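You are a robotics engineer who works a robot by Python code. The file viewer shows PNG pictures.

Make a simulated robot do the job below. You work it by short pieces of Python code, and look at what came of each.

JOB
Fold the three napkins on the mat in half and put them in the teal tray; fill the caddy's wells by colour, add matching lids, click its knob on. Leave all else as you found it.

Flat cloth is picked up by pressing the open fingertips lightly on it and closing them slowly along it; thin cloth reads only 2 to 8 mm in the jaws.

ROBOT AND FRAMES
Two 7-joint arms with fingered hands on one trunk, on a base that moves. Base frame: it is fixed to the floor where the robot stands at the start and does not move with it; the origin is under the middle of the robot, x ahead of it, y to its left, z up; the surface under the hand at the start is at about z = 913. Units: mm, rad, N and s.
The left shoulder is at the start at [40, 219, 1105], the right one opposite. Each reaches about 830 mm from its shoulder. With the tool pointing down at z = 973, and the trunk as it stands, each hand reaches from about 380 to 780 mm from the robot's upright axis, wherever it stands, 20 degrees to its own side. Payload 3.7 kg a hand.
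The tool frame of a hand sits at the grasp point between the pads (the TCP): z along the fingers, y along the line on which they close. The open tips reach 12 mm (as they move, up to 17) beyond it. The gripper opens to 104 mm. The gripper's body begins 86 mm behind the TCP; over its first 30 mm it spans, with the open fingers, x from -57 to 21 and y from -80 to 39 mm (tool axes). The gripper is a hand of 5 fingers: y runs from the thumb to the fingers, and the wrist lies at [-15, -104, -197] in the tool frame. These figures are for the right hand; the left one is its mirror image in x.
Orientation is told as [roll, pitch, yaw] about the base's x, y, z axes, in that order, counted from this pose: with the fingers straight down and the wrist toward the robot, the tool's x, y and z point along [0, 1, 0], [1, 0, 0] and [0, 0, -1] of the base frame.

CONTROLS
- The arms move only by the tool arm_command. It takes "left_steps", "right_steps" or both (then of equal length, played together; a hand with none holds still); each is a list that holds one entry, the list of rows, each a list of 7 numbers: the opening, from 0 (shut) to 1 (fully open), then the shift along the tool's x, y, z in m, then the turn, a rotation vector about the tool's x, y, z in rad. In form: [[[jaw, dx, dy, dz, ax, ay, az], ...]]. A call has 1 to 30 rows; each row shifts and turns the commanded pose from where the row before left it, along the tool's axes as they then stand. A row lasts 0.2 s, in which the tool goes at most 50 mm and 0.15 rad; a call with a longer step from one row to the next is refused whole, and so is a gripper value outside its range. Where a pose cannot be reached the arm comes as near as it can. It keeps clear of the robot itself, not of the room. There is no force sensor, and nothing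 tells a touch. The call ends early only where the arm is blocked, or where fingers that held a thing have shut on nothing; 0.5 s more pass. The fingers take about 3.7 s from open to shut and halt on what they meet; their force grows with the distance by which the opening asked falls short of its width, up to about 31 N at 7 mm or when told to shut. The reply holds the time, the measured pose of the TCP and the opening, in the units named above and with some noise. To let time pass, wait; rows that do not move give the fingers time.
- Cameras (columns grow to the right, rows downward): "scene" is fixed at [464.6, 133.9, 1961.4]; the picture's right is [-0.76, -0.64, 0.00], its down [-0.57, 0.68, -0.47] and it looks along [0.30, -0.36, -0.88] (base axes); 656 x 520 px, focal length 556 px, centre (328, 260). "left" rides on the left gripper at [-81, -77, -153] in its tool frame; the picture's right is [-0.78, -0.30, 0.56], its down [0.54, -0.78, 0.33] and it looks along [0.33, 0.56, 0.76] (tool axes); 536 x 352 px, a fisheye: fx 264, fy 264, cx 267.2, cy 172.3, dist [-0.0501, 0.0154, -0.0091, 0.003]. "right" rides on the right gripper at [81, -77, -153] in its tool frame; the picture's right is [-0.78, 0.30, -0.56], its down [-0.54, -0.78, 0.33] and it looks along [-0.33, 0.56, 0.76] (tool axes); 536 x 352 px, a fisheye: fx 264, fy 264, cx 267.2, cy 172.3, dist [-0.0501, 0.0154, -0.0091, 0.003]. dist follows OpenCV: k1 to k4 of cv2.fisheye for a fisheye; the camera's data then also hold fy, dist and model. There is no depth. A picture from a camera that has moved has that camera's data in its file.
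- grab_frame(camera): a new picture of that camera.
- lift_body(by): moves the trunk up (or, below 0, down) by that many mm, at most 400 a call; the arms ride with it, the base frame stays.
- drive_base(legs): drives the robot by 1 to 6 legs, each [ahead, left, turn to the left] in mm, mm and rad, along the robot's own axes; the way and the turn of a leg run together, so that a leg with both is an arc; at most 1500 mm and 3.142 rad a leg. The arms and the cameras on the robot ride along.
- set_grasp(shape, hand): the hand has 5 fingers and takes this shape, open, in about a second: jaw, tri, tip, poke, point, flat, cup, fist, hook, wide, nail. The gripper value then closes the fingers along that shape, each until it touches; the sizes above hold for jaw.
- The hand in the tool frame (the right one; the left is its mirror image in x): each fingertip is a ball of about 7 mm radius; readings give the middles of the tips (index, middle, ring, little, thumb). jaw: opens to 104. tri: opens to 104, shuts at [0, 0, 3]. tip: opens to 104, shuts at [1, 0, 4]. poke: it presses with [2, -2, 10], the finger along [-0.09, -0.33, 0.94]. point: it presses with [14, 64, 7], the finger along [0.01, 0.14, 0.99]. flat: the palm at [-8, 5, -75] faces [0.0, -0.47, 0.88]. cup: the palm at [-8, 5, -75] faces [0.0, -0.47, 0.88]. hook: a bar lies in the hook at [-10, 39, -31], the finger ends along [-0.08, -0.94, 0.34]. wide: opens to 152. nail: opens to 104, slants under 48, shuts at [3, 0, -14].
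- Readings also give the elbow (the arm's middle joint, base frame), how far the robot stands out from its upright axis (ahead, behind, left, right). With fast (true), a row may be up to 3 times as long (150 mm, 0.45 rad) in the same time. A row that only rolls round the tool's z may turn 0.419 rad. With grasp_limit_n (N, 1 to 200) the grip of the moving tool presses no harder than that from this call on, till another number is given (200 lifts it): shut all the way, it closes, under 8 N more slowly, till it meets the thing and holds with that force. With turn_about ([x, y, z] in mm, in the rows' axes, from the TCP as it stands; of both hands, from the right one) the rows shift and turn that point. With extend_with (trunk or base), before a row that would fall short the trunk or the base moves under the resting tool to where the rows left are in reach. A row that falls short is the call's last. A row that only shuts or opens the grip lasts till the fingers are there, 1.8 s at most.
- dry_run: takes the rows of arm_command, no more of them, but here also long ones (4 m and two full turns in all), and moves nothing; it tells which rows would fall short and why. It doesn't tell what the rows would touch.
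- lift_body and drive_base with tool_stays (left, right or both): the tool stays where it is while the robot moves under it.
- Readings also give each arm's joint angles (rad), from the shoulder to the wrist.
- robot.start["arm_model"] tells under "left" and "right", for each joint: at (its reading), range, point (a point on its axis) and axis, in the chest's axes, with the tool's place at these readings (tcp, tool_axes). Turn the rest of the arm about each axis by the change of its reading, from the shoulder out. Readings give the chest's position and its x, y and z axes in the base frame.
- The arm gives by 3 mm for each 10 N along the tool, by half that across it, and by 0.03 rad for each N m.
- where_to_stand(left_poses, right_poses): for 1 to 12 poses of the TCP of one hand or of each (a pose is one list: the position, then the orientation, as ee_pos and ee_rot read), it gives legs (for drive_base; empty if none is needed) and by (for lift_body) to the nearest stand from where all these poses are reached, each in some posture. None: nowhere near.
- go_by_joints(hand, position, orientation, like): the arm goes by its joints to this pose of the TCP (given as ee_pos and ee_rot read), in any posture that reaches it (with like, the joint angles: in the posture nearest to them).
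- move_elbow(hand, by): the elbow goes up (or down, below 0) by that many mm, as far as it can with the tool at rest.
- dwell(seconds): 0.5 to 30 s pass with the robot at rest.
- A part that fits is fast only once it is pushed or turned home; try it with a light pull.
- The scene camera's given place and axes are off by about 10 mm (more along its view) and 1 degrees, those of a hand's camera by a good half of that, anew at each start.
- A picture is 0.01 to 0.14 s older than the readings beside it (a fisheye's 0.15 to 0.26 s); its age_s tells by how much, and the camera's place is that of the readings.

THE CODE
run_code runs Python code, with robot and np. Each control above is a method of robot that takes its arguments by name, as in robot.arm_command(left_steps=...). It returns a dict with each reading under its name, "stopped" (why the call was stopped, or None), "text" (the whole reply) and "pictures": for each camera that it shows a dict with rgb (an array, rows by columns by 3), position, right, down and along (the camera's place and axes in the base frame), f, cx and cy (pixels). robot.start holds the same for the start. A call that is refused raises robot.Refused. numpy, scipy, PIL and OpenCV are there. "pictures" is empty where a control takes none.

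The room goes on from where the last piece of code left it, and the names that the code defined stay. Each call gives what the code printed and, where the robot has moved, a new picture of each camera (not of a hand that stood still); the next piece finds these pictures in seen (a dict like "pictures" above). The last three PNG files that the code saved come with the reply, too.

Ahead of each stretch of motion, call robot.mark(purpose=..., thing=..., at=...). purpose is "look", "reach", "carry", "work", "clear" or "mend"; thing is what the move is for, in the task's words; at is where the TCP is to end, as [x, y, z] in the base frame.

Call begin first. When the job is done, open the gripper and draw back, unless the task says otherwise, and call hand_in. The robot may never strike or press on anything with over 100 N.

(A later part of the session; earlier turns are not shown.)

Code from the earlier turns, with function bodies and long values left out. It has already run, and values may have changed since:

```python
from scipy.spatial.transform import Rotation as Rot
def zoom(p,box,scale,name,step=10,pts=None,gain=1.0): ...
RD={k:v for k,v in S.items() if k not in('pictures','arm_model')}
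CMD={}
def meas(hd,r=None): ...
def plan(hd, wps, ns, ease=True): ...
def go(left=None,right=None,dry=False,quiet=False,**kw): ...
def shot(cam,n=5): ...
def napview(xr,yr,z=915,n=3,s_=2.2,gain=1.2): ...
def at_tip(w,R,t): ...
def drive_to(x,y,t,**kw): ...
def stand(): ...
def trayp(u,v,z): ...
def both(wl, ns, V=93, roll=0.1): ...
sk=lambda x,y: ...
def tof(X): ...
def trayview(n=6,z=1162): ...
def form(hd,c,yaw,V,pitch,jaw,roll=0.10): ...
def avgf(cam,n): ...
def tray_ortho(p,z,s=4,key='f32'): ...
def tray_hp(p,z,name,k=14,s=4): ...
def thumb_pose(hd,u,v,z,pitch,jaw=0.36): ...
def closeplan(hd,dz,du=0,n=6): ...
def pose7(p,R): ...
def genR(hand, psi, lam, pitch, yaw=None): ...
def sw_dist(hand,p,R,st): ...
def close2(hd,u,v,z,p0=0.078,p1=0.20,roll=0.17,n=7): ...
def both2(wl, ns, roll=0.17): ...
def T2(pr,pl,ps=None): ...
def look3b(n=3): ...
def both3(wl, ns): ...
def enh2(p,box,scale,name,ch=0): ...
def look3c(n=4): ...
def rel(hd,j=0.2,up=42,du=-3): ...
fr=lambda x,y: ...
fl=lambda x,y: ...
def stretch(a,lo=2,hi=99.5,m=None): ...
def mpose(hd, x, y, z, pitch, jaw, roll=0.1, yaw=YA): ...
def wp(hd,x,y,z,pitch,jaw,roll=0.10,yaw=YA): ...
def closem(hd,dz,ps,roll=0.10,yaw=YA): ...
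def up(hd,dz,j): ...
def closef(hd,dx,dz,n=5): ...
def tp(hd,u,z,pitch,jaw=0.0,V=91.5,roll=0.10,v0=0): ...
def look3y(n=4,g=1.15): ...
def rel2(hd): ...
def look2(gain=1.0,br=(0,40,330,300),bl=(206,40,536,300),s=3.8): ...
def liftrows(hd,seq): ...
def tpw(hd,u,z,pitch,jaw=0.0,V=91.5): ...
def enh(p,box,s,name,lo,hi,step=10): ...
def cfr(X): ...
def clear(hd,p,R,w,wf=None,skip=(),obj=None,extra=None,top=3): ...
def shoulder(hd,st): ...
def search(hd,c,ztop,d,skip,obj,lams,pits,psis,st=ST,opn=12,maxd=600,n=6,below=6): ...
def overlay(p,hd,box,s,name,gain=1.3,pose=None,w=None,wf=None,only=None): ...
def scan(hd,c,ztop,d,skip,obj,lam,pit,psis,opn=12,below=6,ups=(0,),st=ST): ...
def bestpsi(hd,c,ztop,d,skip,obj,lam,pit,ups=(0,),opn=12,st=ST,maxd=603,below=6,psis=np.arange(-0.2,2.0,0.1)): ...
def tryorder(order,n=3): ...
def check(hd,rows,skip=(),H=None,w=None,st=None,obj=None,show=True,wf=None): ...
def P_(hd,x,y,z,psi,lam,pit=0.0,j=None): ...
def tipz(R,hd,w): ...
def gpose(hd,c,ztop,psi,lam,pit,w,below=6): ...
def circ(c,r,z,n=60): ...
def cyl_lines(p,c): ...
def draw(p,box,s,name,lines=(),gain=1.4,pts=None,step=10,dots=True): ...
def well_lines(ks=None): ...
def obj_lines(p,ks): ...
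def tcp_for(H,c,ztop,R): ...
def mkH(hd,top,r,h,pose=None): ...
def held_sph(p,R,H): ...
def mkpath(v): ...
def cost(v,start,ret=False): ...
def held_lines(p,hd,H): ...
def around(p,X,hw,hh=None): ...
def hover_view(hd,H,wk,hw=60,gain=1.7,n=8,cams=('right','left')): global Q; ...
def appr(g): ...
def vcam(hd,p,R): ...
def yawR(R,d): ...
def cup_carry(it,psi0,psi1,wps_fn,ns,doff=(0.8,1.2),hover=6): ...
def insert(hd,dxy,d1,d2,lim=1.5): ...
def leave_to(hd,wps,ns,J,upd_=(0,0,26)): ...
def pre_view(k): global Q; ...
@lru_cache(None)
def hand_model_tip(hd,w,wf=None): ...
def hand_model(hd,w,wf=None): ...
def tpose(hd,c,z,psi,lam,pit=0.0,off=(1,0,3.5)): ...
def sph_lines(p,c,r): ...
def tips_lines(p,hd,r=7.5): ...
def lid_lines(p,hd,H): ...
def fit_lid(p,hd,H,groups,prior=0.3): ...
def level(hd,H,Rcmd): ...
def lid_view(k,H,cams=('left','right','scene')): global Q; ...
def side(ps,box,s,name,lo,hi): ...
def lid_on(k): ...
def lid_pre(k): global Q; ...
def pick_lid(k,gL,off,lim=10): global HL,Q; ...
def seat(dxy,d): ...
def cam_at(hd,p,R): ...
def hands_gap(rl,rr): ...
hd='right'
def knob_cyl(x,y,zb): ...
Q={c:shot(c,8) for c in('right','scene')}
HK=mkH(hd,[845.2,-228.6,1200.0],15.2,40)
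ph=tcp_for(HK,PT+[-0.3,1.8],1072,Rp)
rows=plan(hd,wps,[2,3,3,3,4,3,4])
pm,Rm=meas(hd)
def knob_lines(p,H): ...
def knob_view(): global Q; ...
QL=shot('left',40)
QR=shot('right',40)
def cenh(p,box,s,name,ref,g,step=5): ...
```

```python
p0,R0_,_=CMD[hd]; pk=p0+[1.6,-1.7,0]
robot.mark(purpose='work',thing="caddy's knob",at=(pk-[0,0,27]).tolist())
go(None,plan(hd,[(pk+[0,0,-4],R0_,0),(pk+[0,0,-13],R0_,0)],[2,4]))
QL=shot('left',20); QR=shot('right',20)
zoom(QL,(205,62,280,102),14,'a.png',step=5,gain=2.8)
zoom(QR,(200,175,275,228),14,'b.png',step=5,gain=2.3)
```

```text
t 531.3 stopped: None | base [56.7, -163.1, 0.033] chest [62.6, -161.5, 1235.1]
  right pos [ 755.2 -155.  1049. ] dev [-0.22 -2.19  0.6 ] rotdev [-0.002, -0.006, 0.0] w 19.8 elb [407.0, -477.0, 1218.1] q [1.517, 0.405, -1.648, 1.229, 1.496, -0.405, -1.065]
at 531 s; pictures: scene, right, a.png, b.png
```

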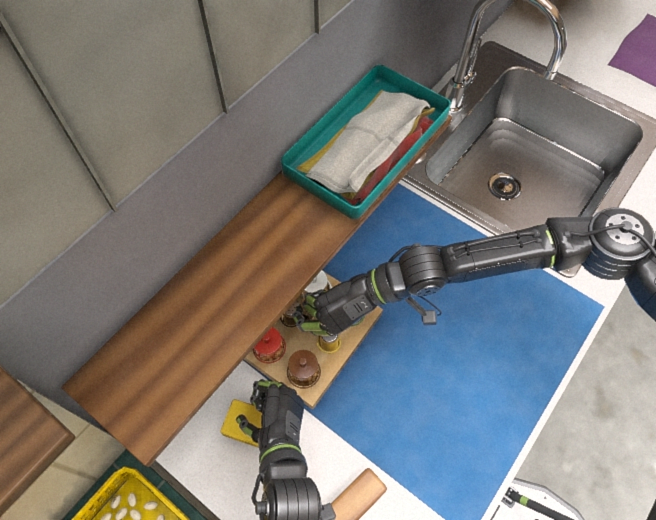

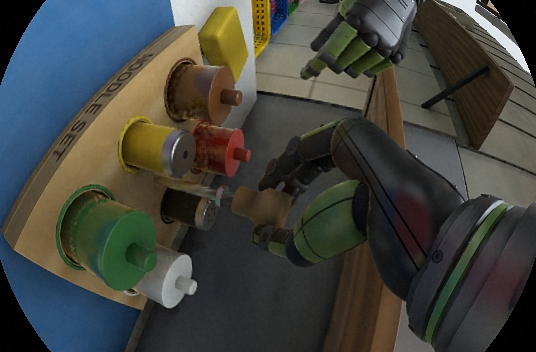

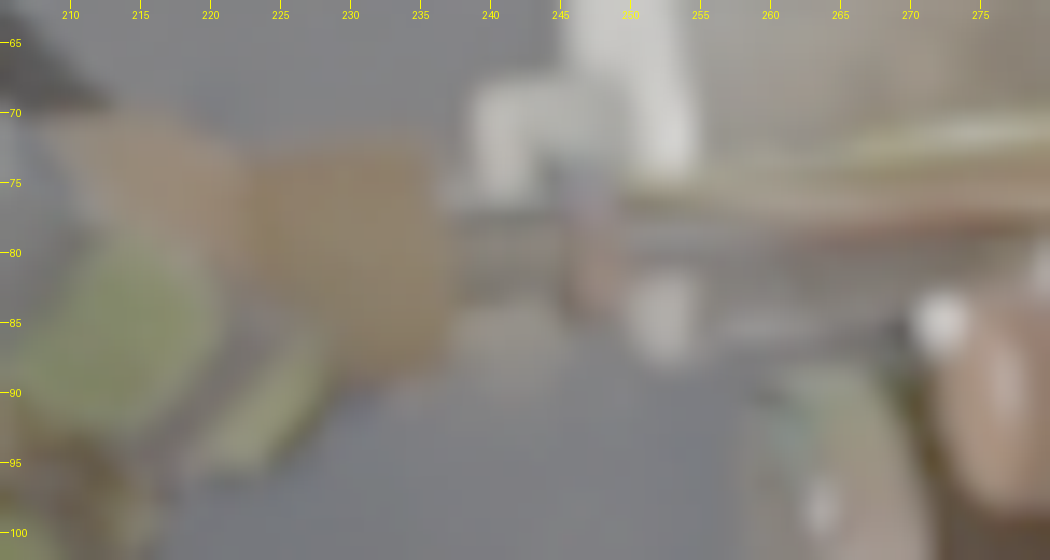

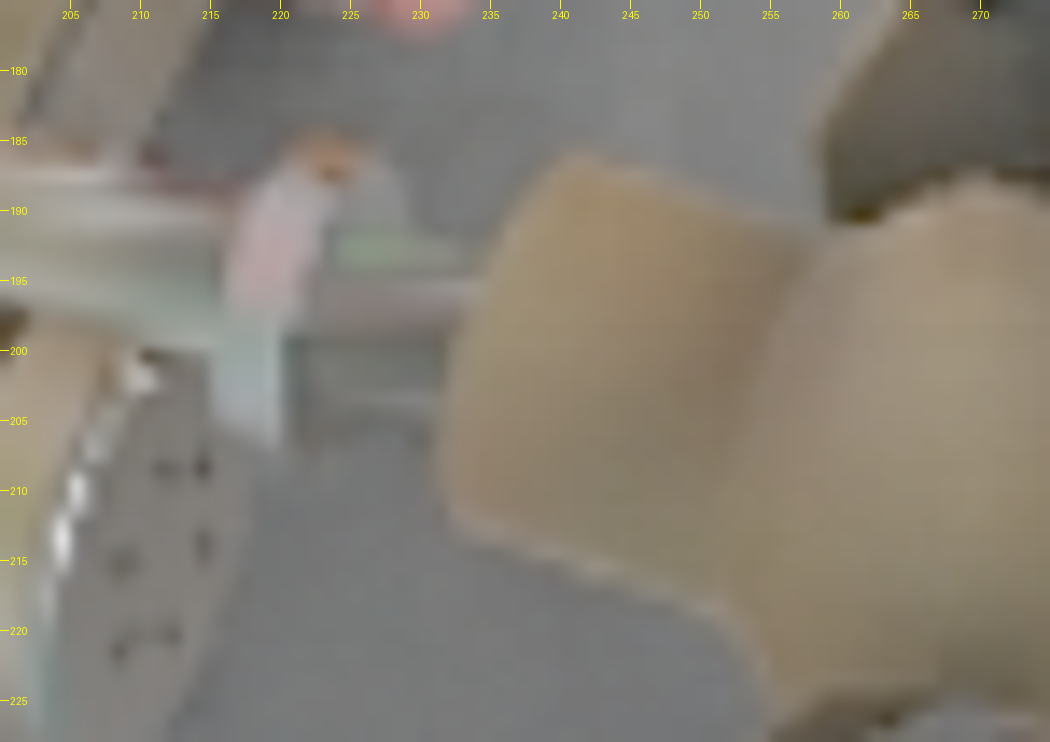

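```python
Rk=Rot.from_rotvec([-0.02,-0.012,0]).as_matrix()@R0_
# which way does the knob lean? top toward the thumb (-y) in the right picture -> bring the top back toward the fingers
tip_=pk+R0_@(HK[0]-36*HK[4]); pk2=tip_-Rk@(HK[0]-36*HK[4]); print((pk2-pk).round(2))
go(None,plan(hd,[(pk2+[0,0,-26],Rk,0),(pk2+[0,0,-26],Rk,0)],[6,1]))
print(RD['right_fingertips'])
QL=shot('left',20); QR=shot('right',20)
zoom(QL,(205,62,280,102),14,'a.png',step=5,gain=2.8)
zoom(QR,(210,175,295,238),12,'b.png',step=5,gain=2.3)
```

```text
[-0.3   0.51 -0.01]
t 532.8 stopped: None | base [56.7, -163.1, 0.033] chest [61.6, -161.4, 1235.2]
  right pos [ 755.  -153.6 1039.4] dev [-0.11 -1.29  4.01] rotdev [0.004, -0.002, 0.001] w 20.0 elb [407.9, -474.2, 1213.0] q [1.503, 0.394, -1.656, 1.218, 1.468, -0.393, -1.058]
[[11.2, 18.7, 3.4], [-9.8, 18.0, 3.9], [-25.7, -4.4, -65.3], [-36.9, -5.9, -69.9], [-2.6, -18.5, 3.1]]
at 533 s; pictures: scene, right, a.png, b.png
```

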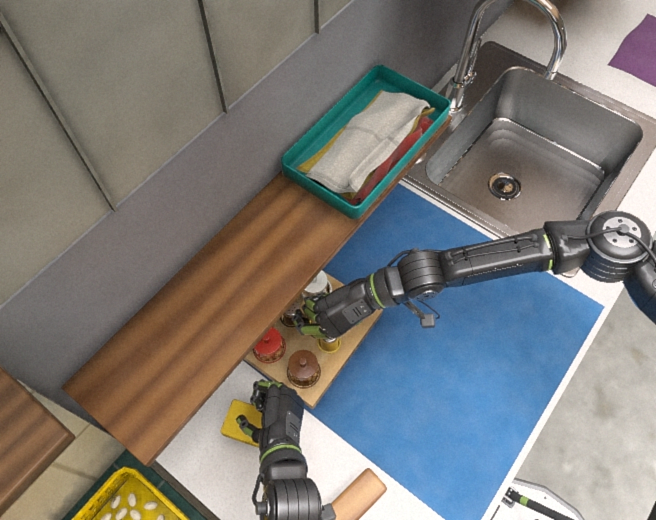

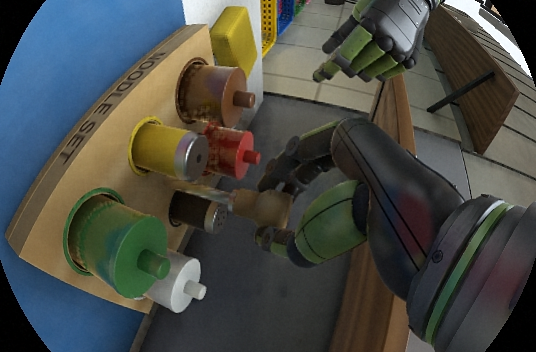

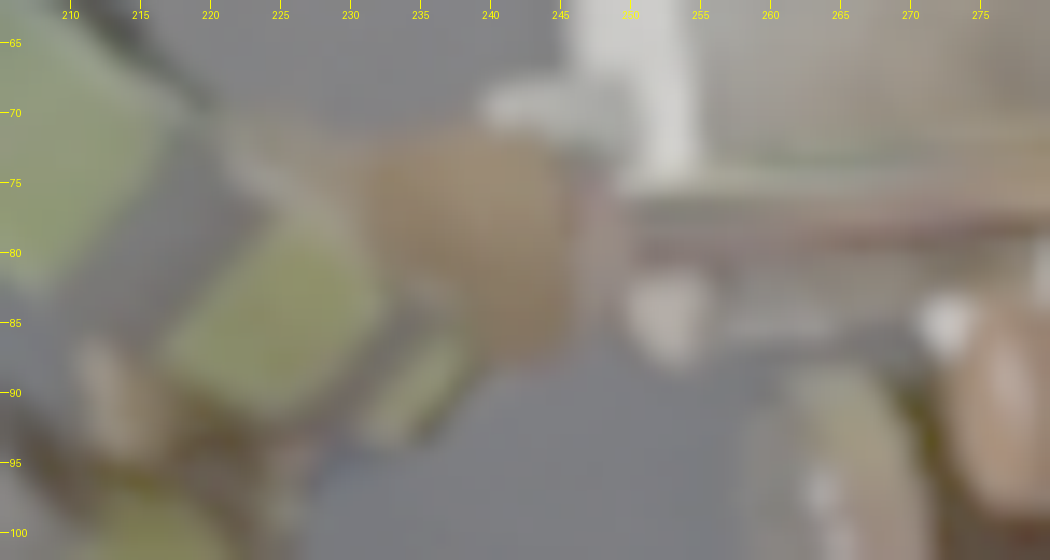

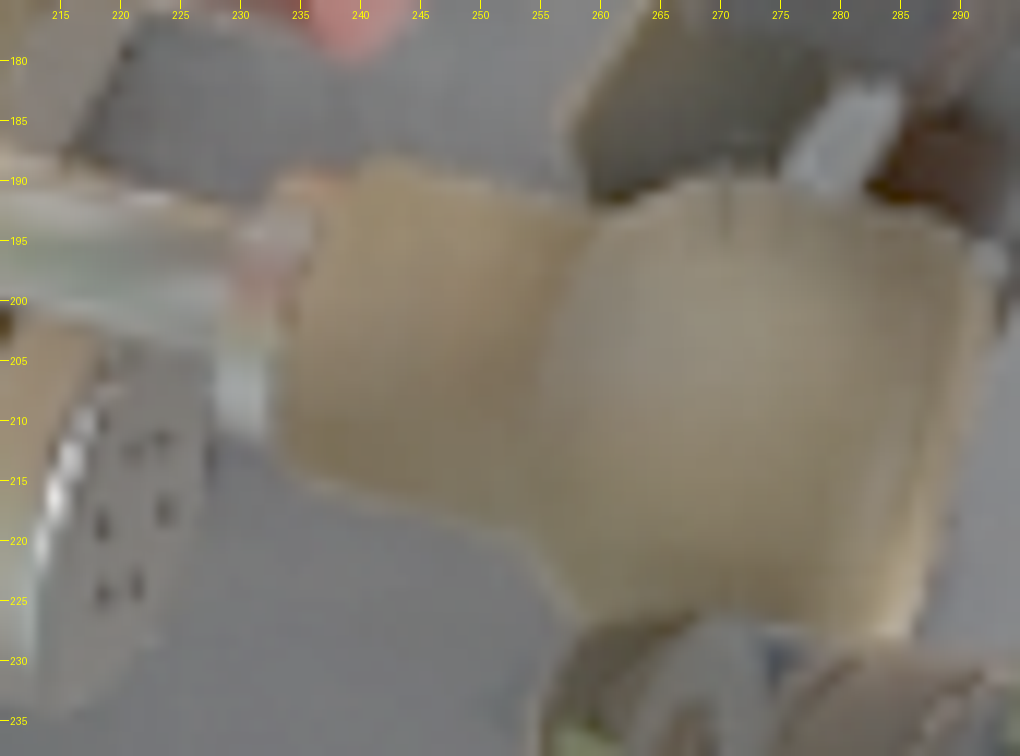

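```python
go(None,plan(hd,[(pk2+[0,0,-31],Rk,0),(pk2+[0,0,-31],Rk,0)],[3,1]))
print(RD['right_fingertips'])
QLp=shot('left',20); QRp=shot('right',20)
zoom(QLp,(205,62,280,102),14,'a.png',step=5,gain=2.8)
zoom(QRp,(210,175,295,238),12,'b.png',step=5,gain=2.3)
```

```text
t 533.7 stopped: None | base [56.7, -163.1, 0.033] chest [60.7, -161.6, 1235.0]
  right pos [ 754.8 -153.6 1037. ] dev [-0.31 -1.29  6.61] rotdev [0.005, -0.005, 0.001] w 20.3 elb [407.9, -474.1, 1211.2] q [1.494, 0.393, -1.655, 1.215, 1.464, -0.387, -1.061]
[[8.5, 17.1, 2.8], [-9.8, 18.0, 3.9], [-25.7, -4.4, -65.3], [-36.9, -5.9, -69.9], [-3.4, -17.4, 2.2]]
at 534 s; pictures: scene, a.png, b.png
```

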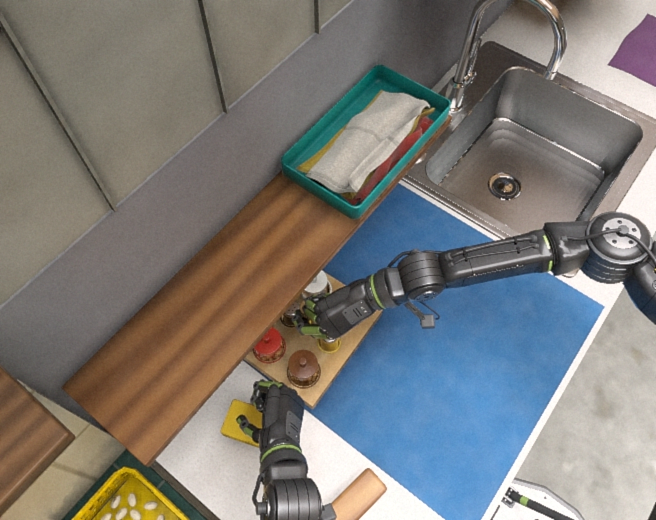

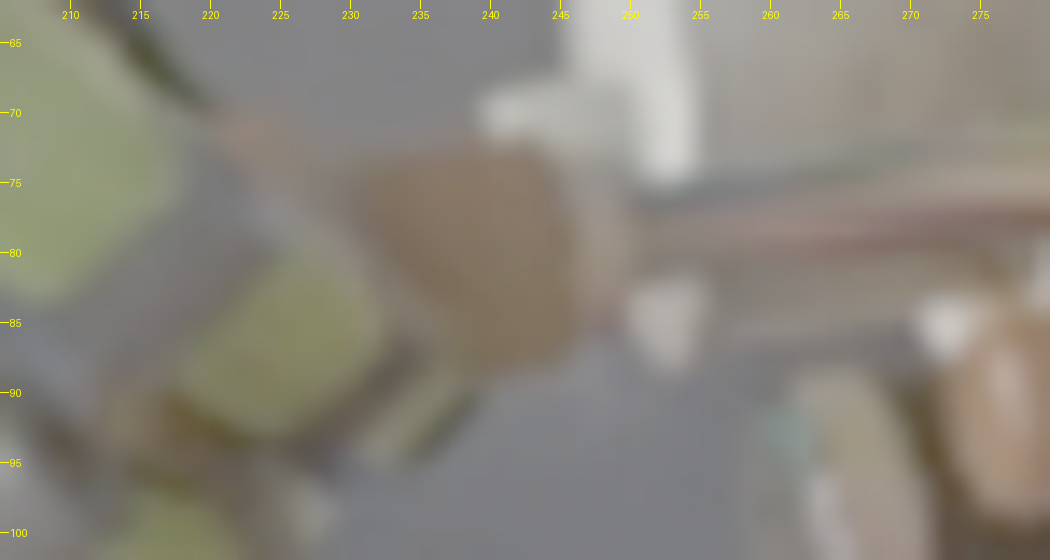

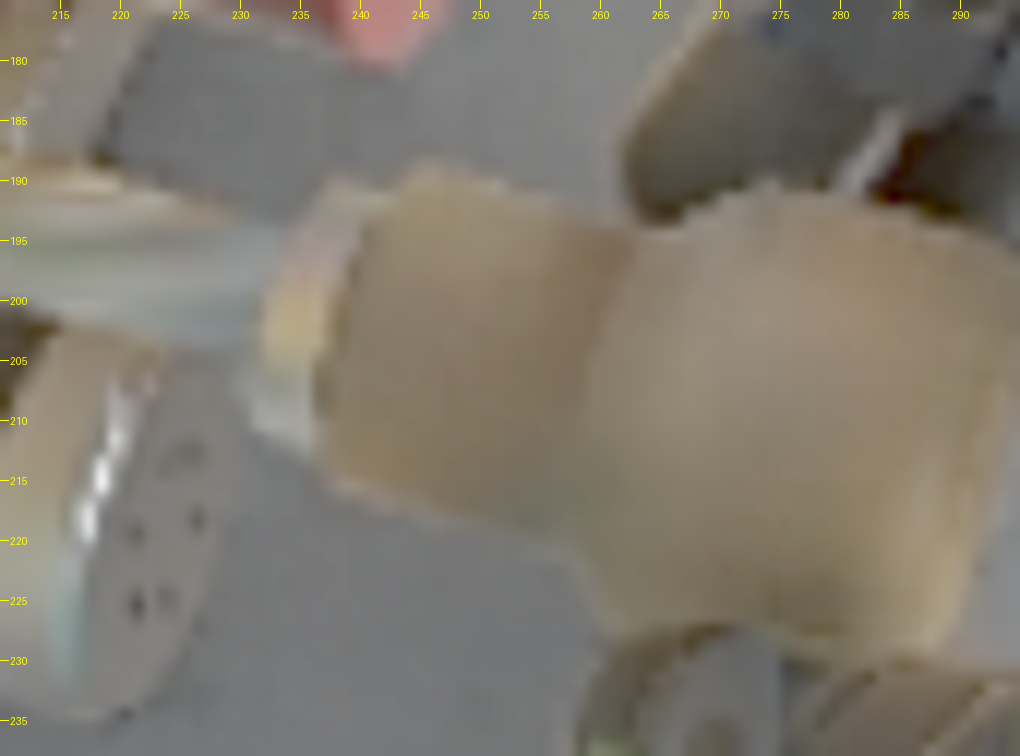

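```python
go(None,plan(hd,[(pk2+[0,0,-17.5],Rk,0)],[5]))
print(RD['right_fingertips'])
QL=shot('left',20); QR=shot('right',20)
zoom(QL,(205,62,280,102),14,'a.png',step=5,gain=2.8)
zoom(QR,(210,175,295,238),12,'b.png',step=5,gain=2.3)
```

```text
t 535.2 stopped: None | base [56.8, -163.1, 0.031] chest [63.0, -162.0, 1234.9]
  right pos [ 755.7 -156.9 1041.4] dev [ 0.59 -4.59 -2.49] rotdev [-0.004, 0.004, -0.001] w 19.5 elb [407.1, -476.1, 1215.1] q [1.508, 0.4, -1.649, 1.223, 1.47, -0.414, -1.059]
[[8.1, 18.0, 3.3], [-8.5, 16.2, 2.7], [-25.7, -4.4, -65.3], [-36.9, -5.9, -69.9], [3.4, -19.4, 3.1]]
at 535 s; pictures: scene, right, a.png, b.png
```

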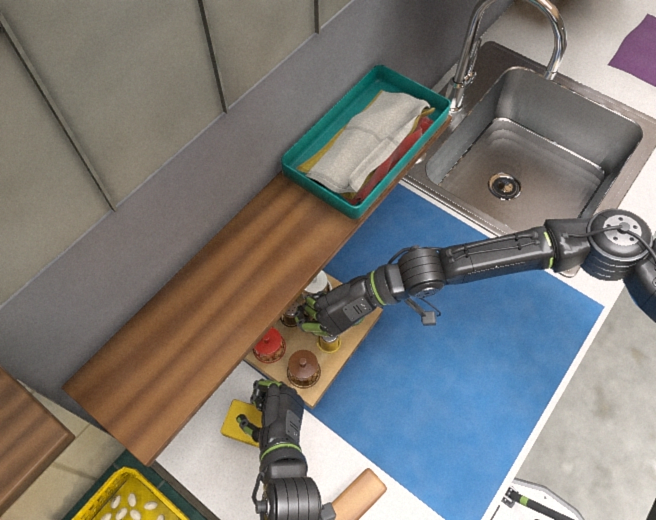

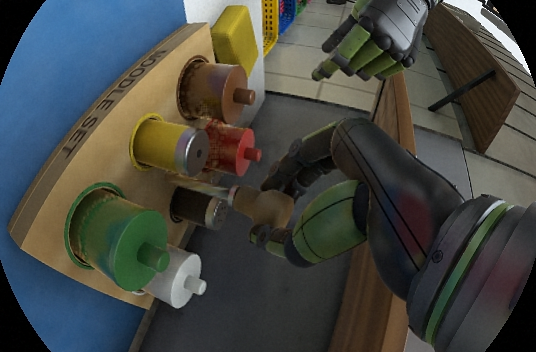

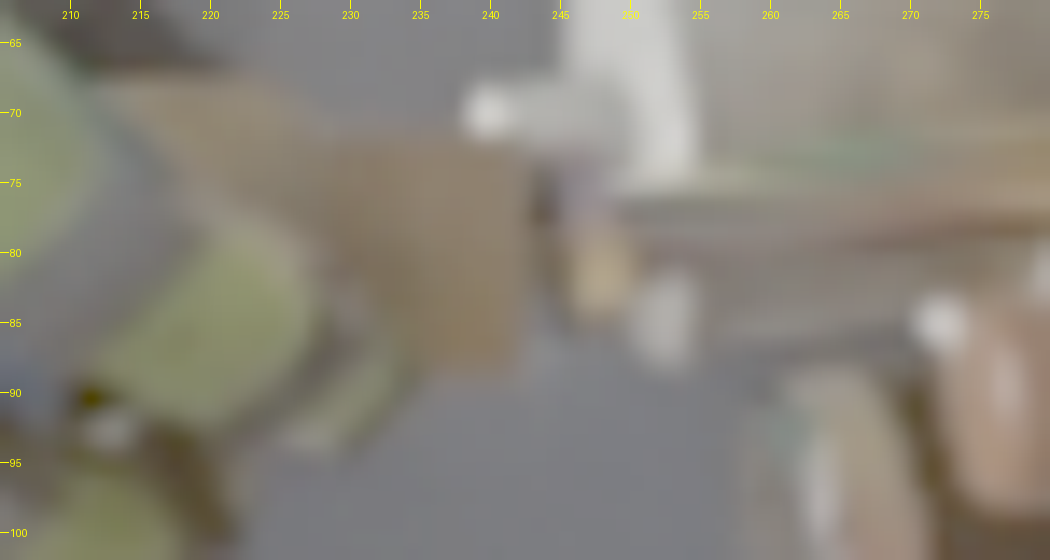

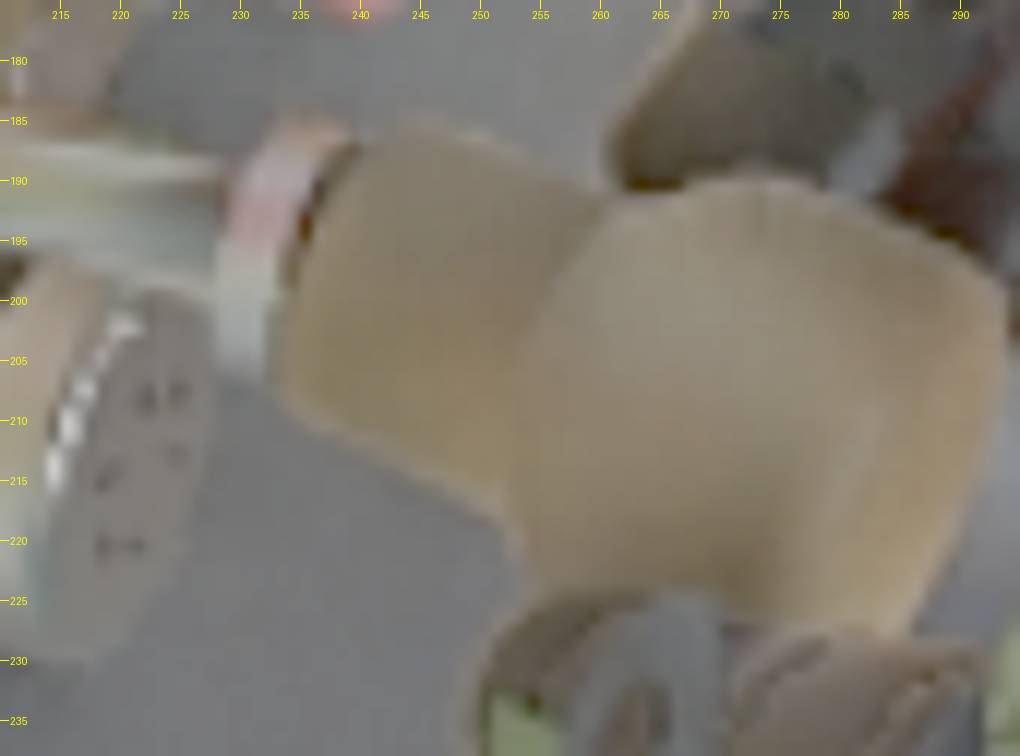

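```python
p0,R0_,_=CMD[hd]
go(None,[(p0,R0_,0.0)]*3,grasp_limit_n=10)
print(RD['right_fingertips'])
QL=shot('left',20); QR=shot('right',20)
zoom(QL,(205,62,280,102),14,'a.png',step=5,gain=2.8)
zoom(QR,(210,175,295,238),12,'b.png',step=5,gain=2.3)
```

```text
t 536.3 stopped: None | base [56.7, -163.1, 0.033] chest [62.5, -161.7, 1234.9]
  right pos [ 755.2 -154.7 1043.6] dev [ 0.09 -2.39 -0.29] rotdev [0.002, 0.003, 0.001] w 22.4 elb [407.0, -475.1, 1215.8] q [1.51, 0.4, -1.648, 1.225, 1.468, -0.412, -1.056]
[[8.1, 18.0, 3.3], [-8.5, 18.3, 4.2], [-25.7, -4.4, -65.3], [-36.9, -5.9, -69.9], [-0.2, -19.9, 2.9]]
at 536 s; pictures: scene, a.png, b.png
```

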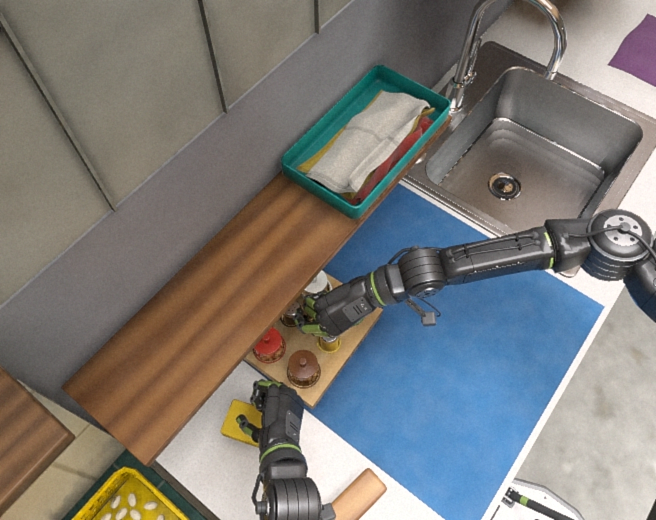

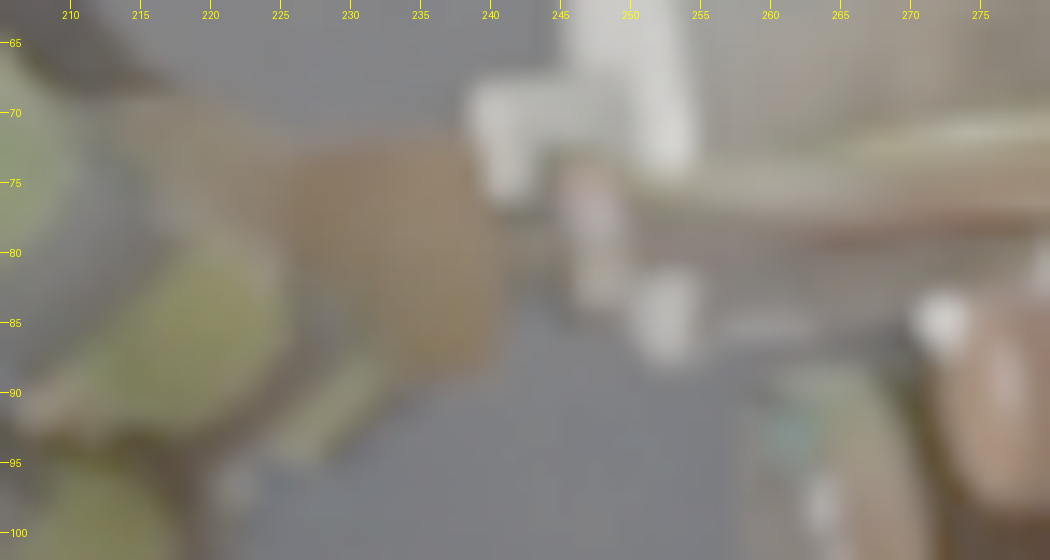

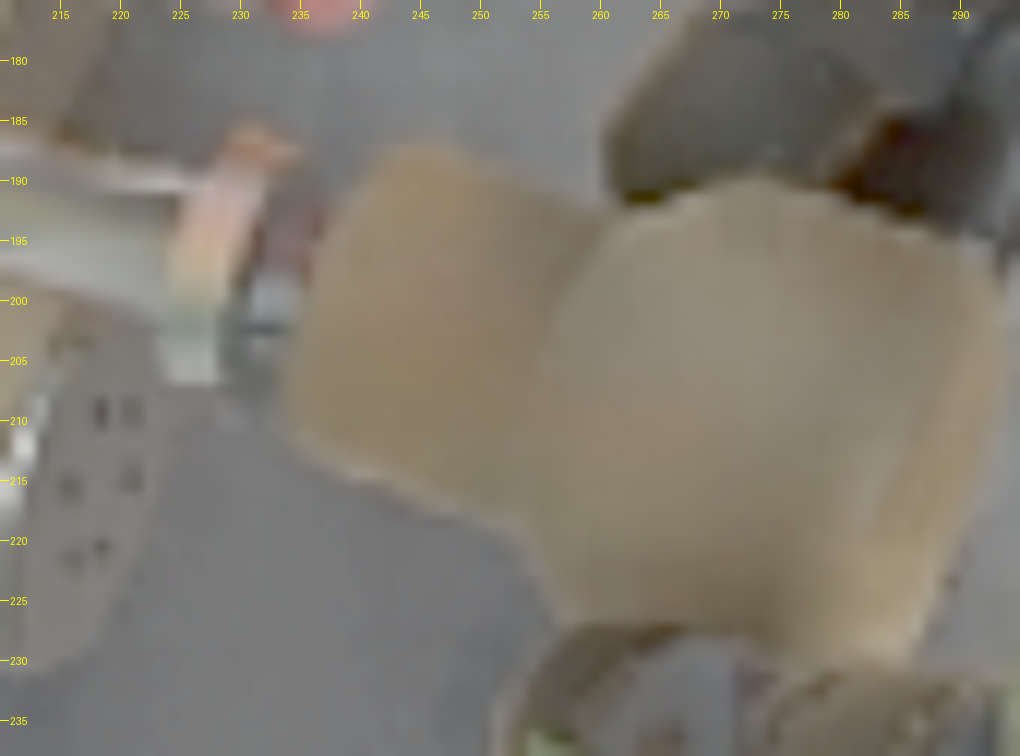

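```python
robot.mark(purpose='work',thing="caddy's knob",at=(pk2+[0,0,-7]).tolist())
go(None,plan(hd,[(pk2+[0,0,-7],Rk,0)],[4]),quiet=True)
go(None,[CMD[hd]]*2,grasp_limit_n=30)
print(RD['right_fingertips'])
QL=shot('left',30); QR=shot('right',30)
zoom(QL,(205,62,280,102),14,'a.png',step=5,gain=2.8)
zoom(QR,(200,175,295,238),11,'b.png',step=5,gain=2.3)
```

```text
t 538.3 stopped: None | base [56.7, -163.1, 0.033] chest [62.4, -161.6, 1234.9]
  right pos [ 755.2 -154.5 1054.7] dev [ 0.09 -2.19  0.31] rotdev [0.002, 0.003, 0.001] w 20.2 elb [407.0, -476.1, 1220.0] q [1.524, 0.401, -1.637, 1.232, 1.477, -0.429, -1.056]
[[7.6, 18.7, 3.8], [-8.6, 18.6, 4.2], [-25.1, -5.1, -64.4], [-36.9, -5.9, -69.9], [-0.5, -18.7, 2.7]]
at 538 s; pictures: scene, right, a.png, b.png
```

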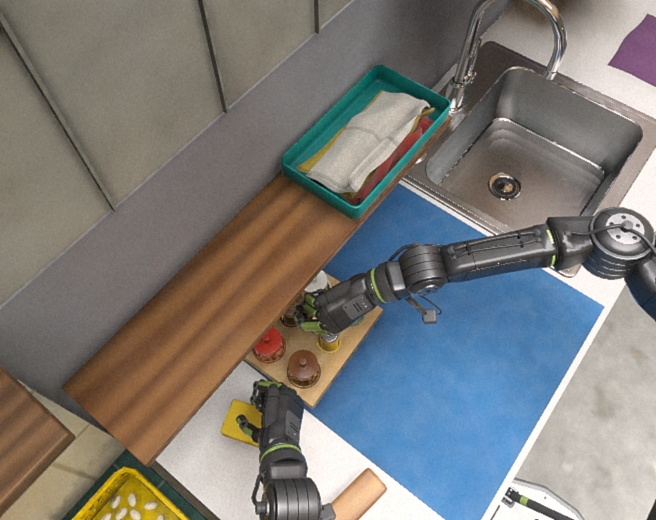

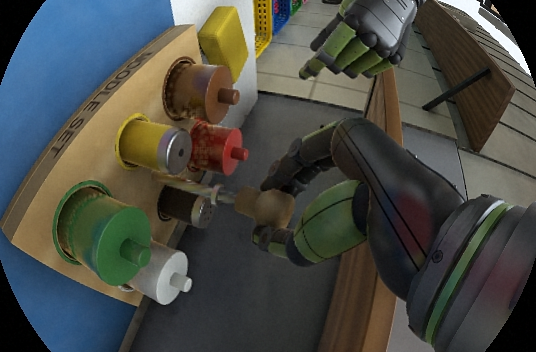

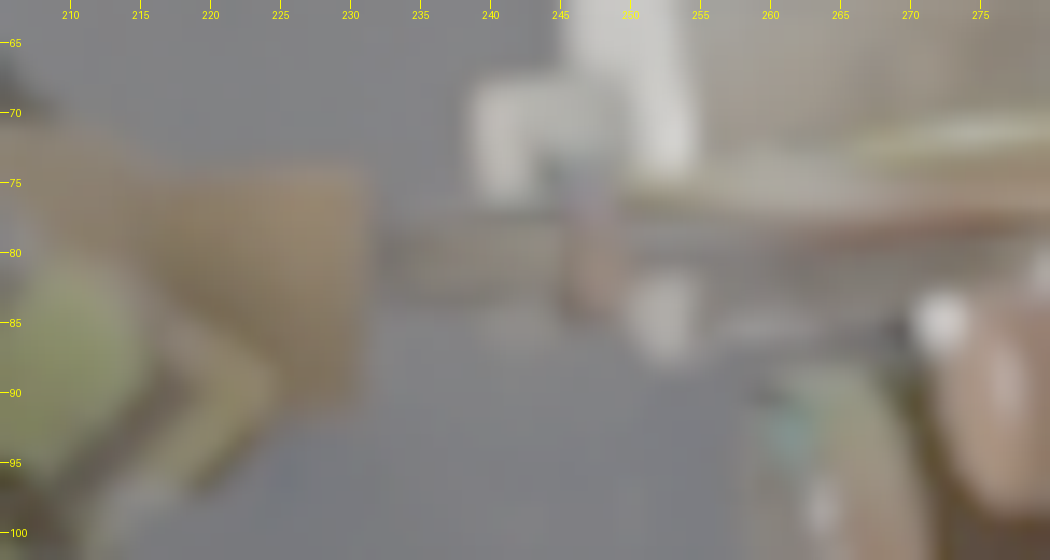

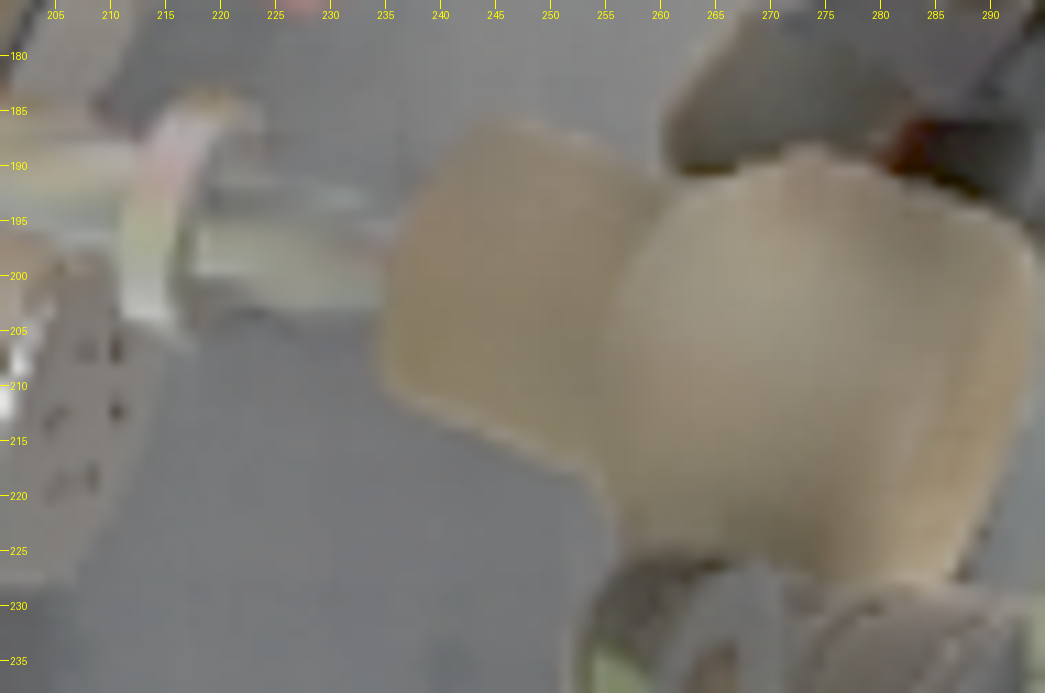

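```python
p0,R0_,_=CMD[hd]; piv=p0+R0_@(HK[0]-40*HK[4])+[0,2,3]; bl=R0_.T@(piv-p0)
Rk2=Rot.from_rotvec([-0.11,-0.035,0]).as_matrix()@R0_
pk3=piv+[0.2,-1.7,0]-Rk2@bl; print((pk3-p0).round(1))
rows=plan(hd,[(pk3+[0,0,-1],Rk2,0),(pk3+[0,0,-10],Rk2,0)],[3,4])
check(hd,rows,skip=('knob','post'),w=22,show=False)
go(None,rows)
def kview(n=20):
    global QL,QR
    QL=shot('left',n); QR=shot('right',n)
    zoom(QL,(205,62,280,102),12,'a.png',step=5,gain=2.8)
    zoom(QR,(205,175,300,238),10,'b.png',step=5,gain=2.3)
kview()
```

```text
[-0.7  1.2  0. ]
right min clear (17.1, 'shelf', 'little') max reach 523
t 540.0 stopped: None | base [56.7, -163.1, 0.033] chest [62.3, -161.6, 1232.6]
  right pos [ 754.2 -153.2 1044.8] dev [-0.19 -2.1   0.37] rotdev [0.004, -0.003, 0.001] w 19.5 elb [411.1, -467.0, 1231.2] q [1.576, 0.37, -1.735, 1.246, 1.342, -0.44, -0.934]
at 540 s; pictures: scene, right, a.png, b.png
```

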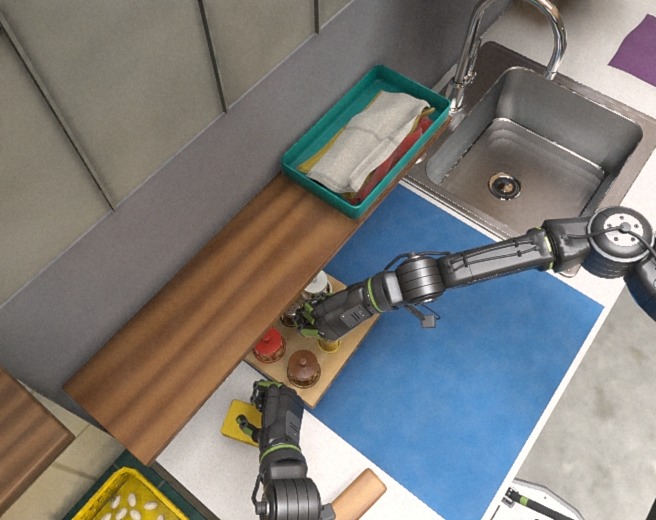

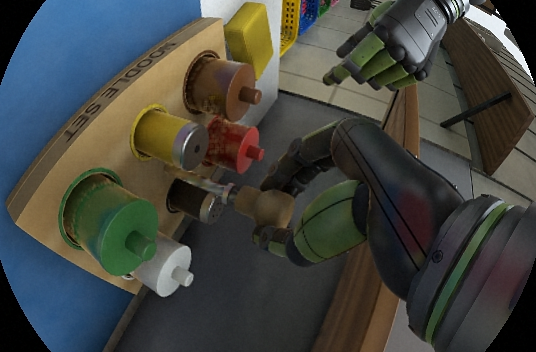

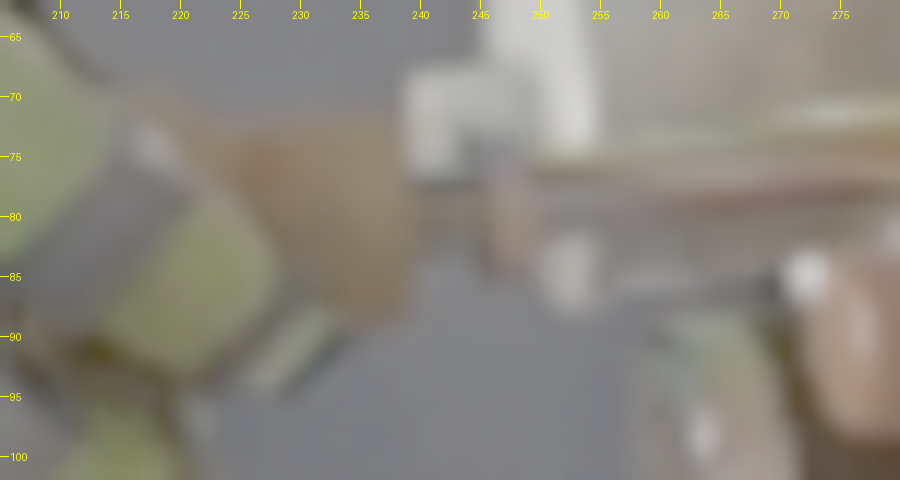

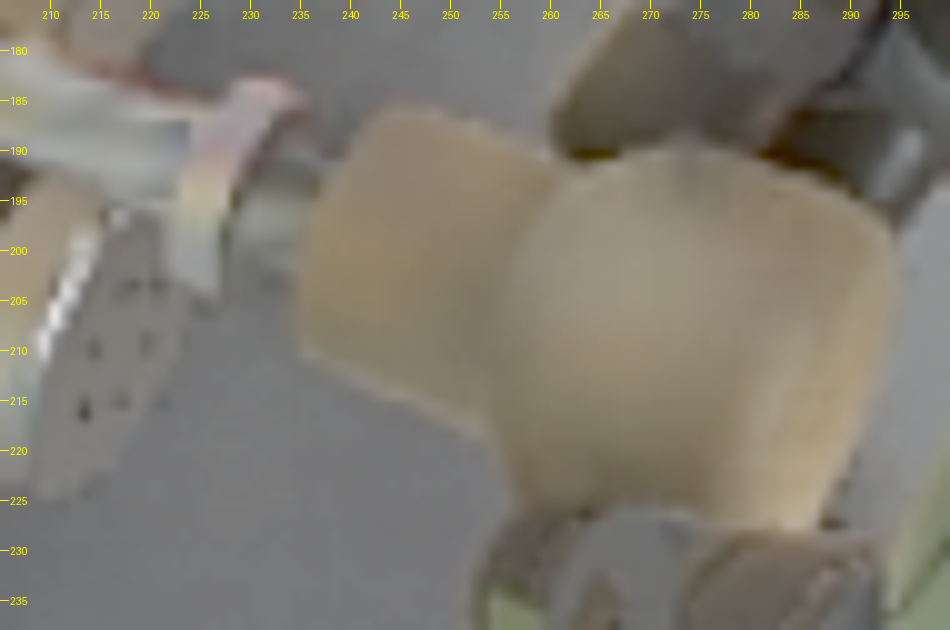

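```python
def zdev(n=4):
    zs=[]
    for i in range(n):
        r=robot.grab_frame(camera='right'); zs.append(r['right_ee_pos'] if 'right_ee_pos' in r else RD['right_ee_pos'])
    return (np.mean(zs,0)-CMD['right'][0]).round(2)
go(None,plan(hd,[(pk3+[0,0,-16],Rk2,0)],[3])); print(zdev())
kview(12)
```

```text
t 540.9 stopped: None | base [56.8, -163.1, 0.033] chest [62.3, -161.6, 1232.6]
  right pos [ 754.  -153.2 1039.5] dev [-0.39 -2.1   1.07] rotdev [0.004, -0.005, 0.003] w 19.5 elb [411.0, -465.9, 1228.0] q [1.566, 0.37, -1.737, 1.244, 1.33, -0.431, -0.93]
[-0.39 -2.1   1.07]
at 541 s; pictures: scene, right, a.png, b.png
```

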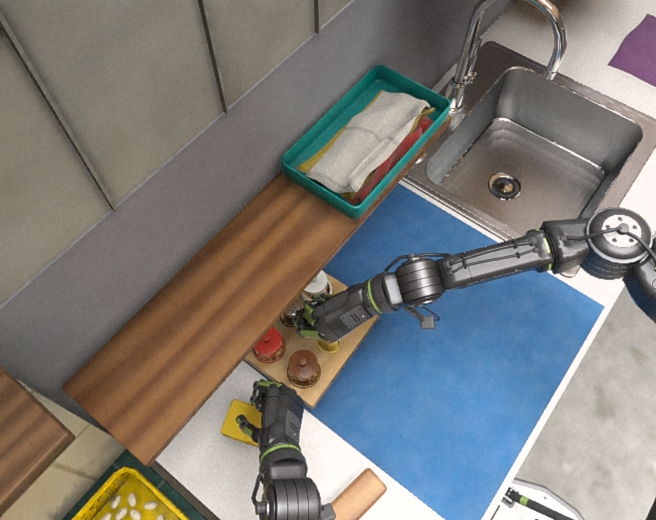

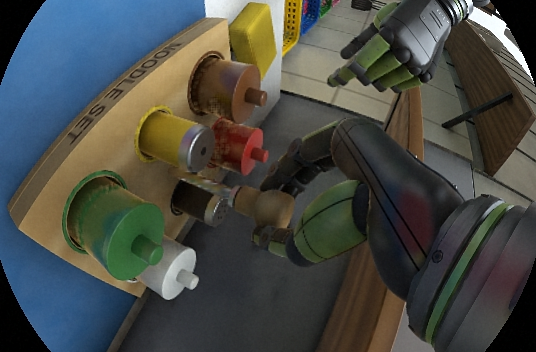

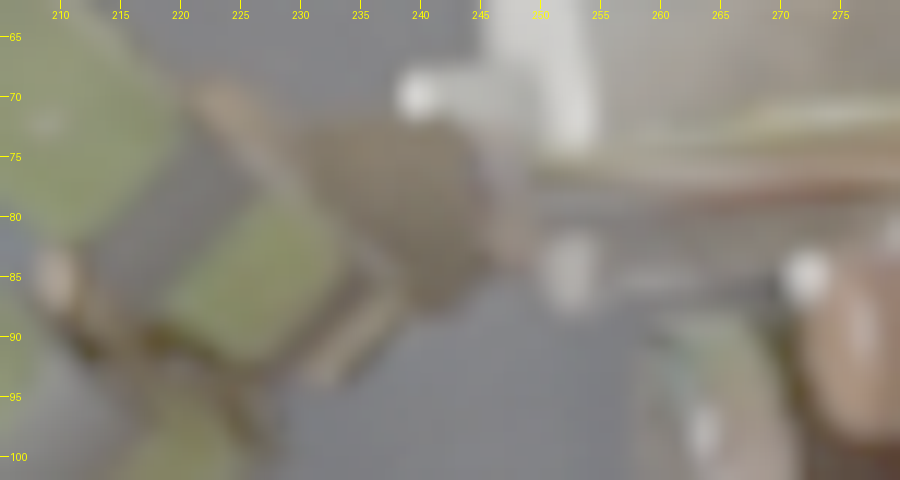

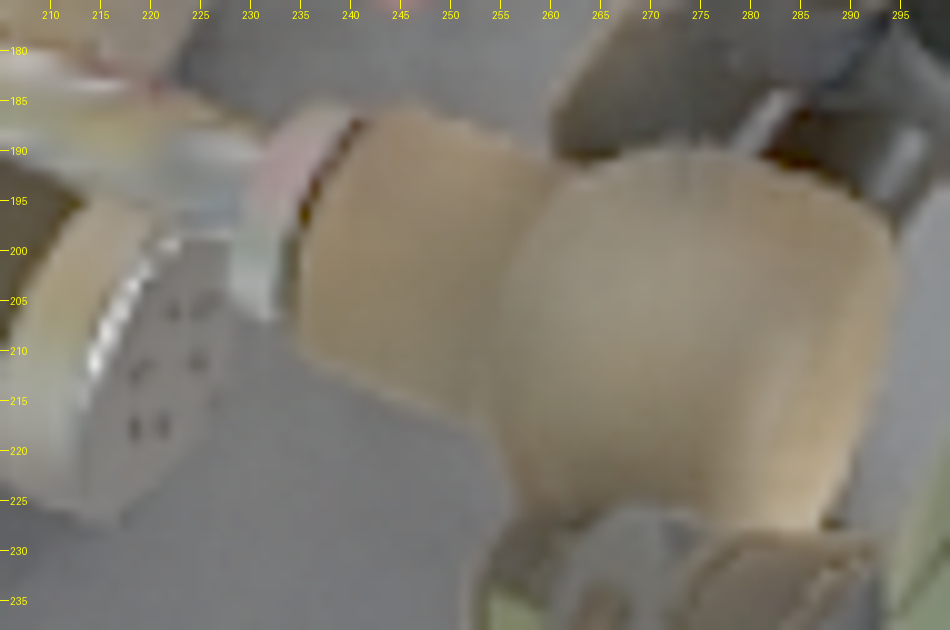

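```python
go(None,plan(hd,[(pk3+[0,0,-30],Rk2,0),(pk3+[0,0,-30],Rk2,0)],[6,1]))
print(RD['right_fingertips'])
kview(12)
```

```text
t 542.4 stopped: None | base [56.8, -163.1, 0.033] chest [60.2, -161.2, 1232.7]
  right pos [ 755.3 -152.  1035.8] dev [ 0.91 -0.9  11.37] rotdev [0.01, -0.014, -0.003] w 18.7 elb [411.0, -464.0, 1224.0] q [1.55, 0.361, -1.733, 1.229, 1.304, -0.415, -0.918]
[[8.4, 16.0, 2.8], [-6.7, 18.3, 2.5], [-25.1, -5.1, -64.4], [-36.9, -5.9, -69.9], [-2.2, -18.5, 3.3]]
at 542 s; pictures: scene, right, a.png, b.png
```

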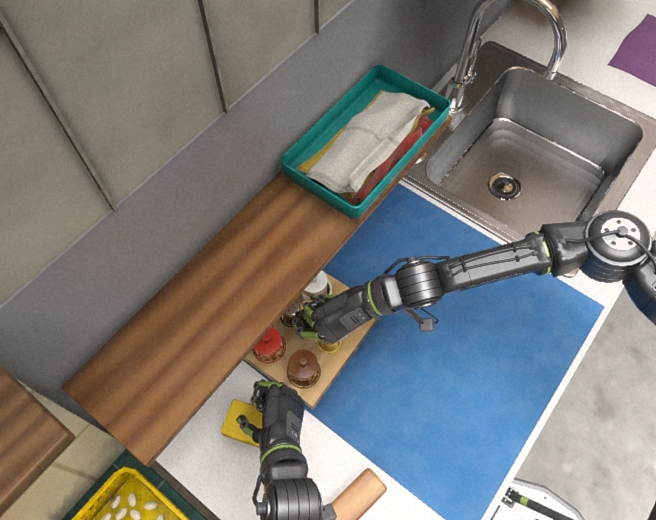

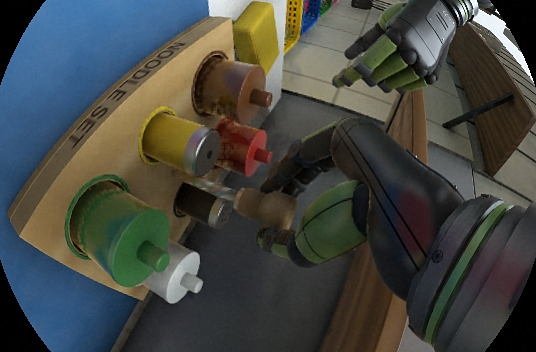

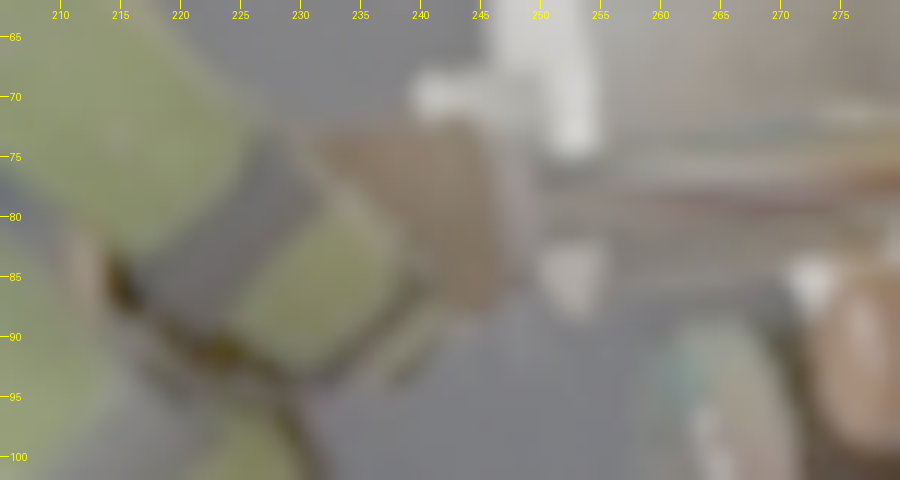

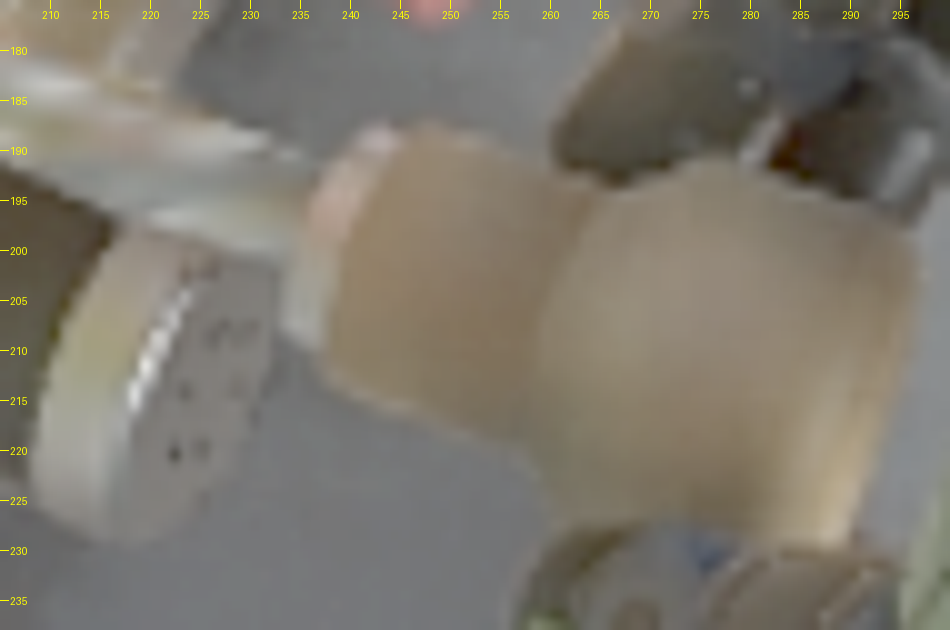

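```python
go(None,plan(hd,[(pk3+[0,0,-19.5],Rk2,0)],[4]),quiet=True)
go(None,[CMD[hd]]*3,grasp_limit_n=3)
print(RD['right_fingertips'])
kview(12); QL0,QR0=QL,QR
```

```text
t 544.7 stopped: None | base [56.7, -163.1, 0.033] chest [62.9, -160.9, 1232.7]
  right pos [ 755.  -152.9 1036.4] dev [ 0.61 -1.8   1.47] rotdev [-0.001, -0.003, -0.001] w 22.1 elb [411.1, -465.3, 1226.1] q [1.559, 0.365, -1.731, 1.239, 1.318, -0.436, -0.927]
[[8.5, 19.2, 4.5], [-8.9, 18.4, 4.1], [-25.1, -5.1, -64.4], [-36.9, -5.9, -69.9], [-0.2, -20.3, 3.2]]
at 545 s; pictures: scene, right, a.png, b.png
```

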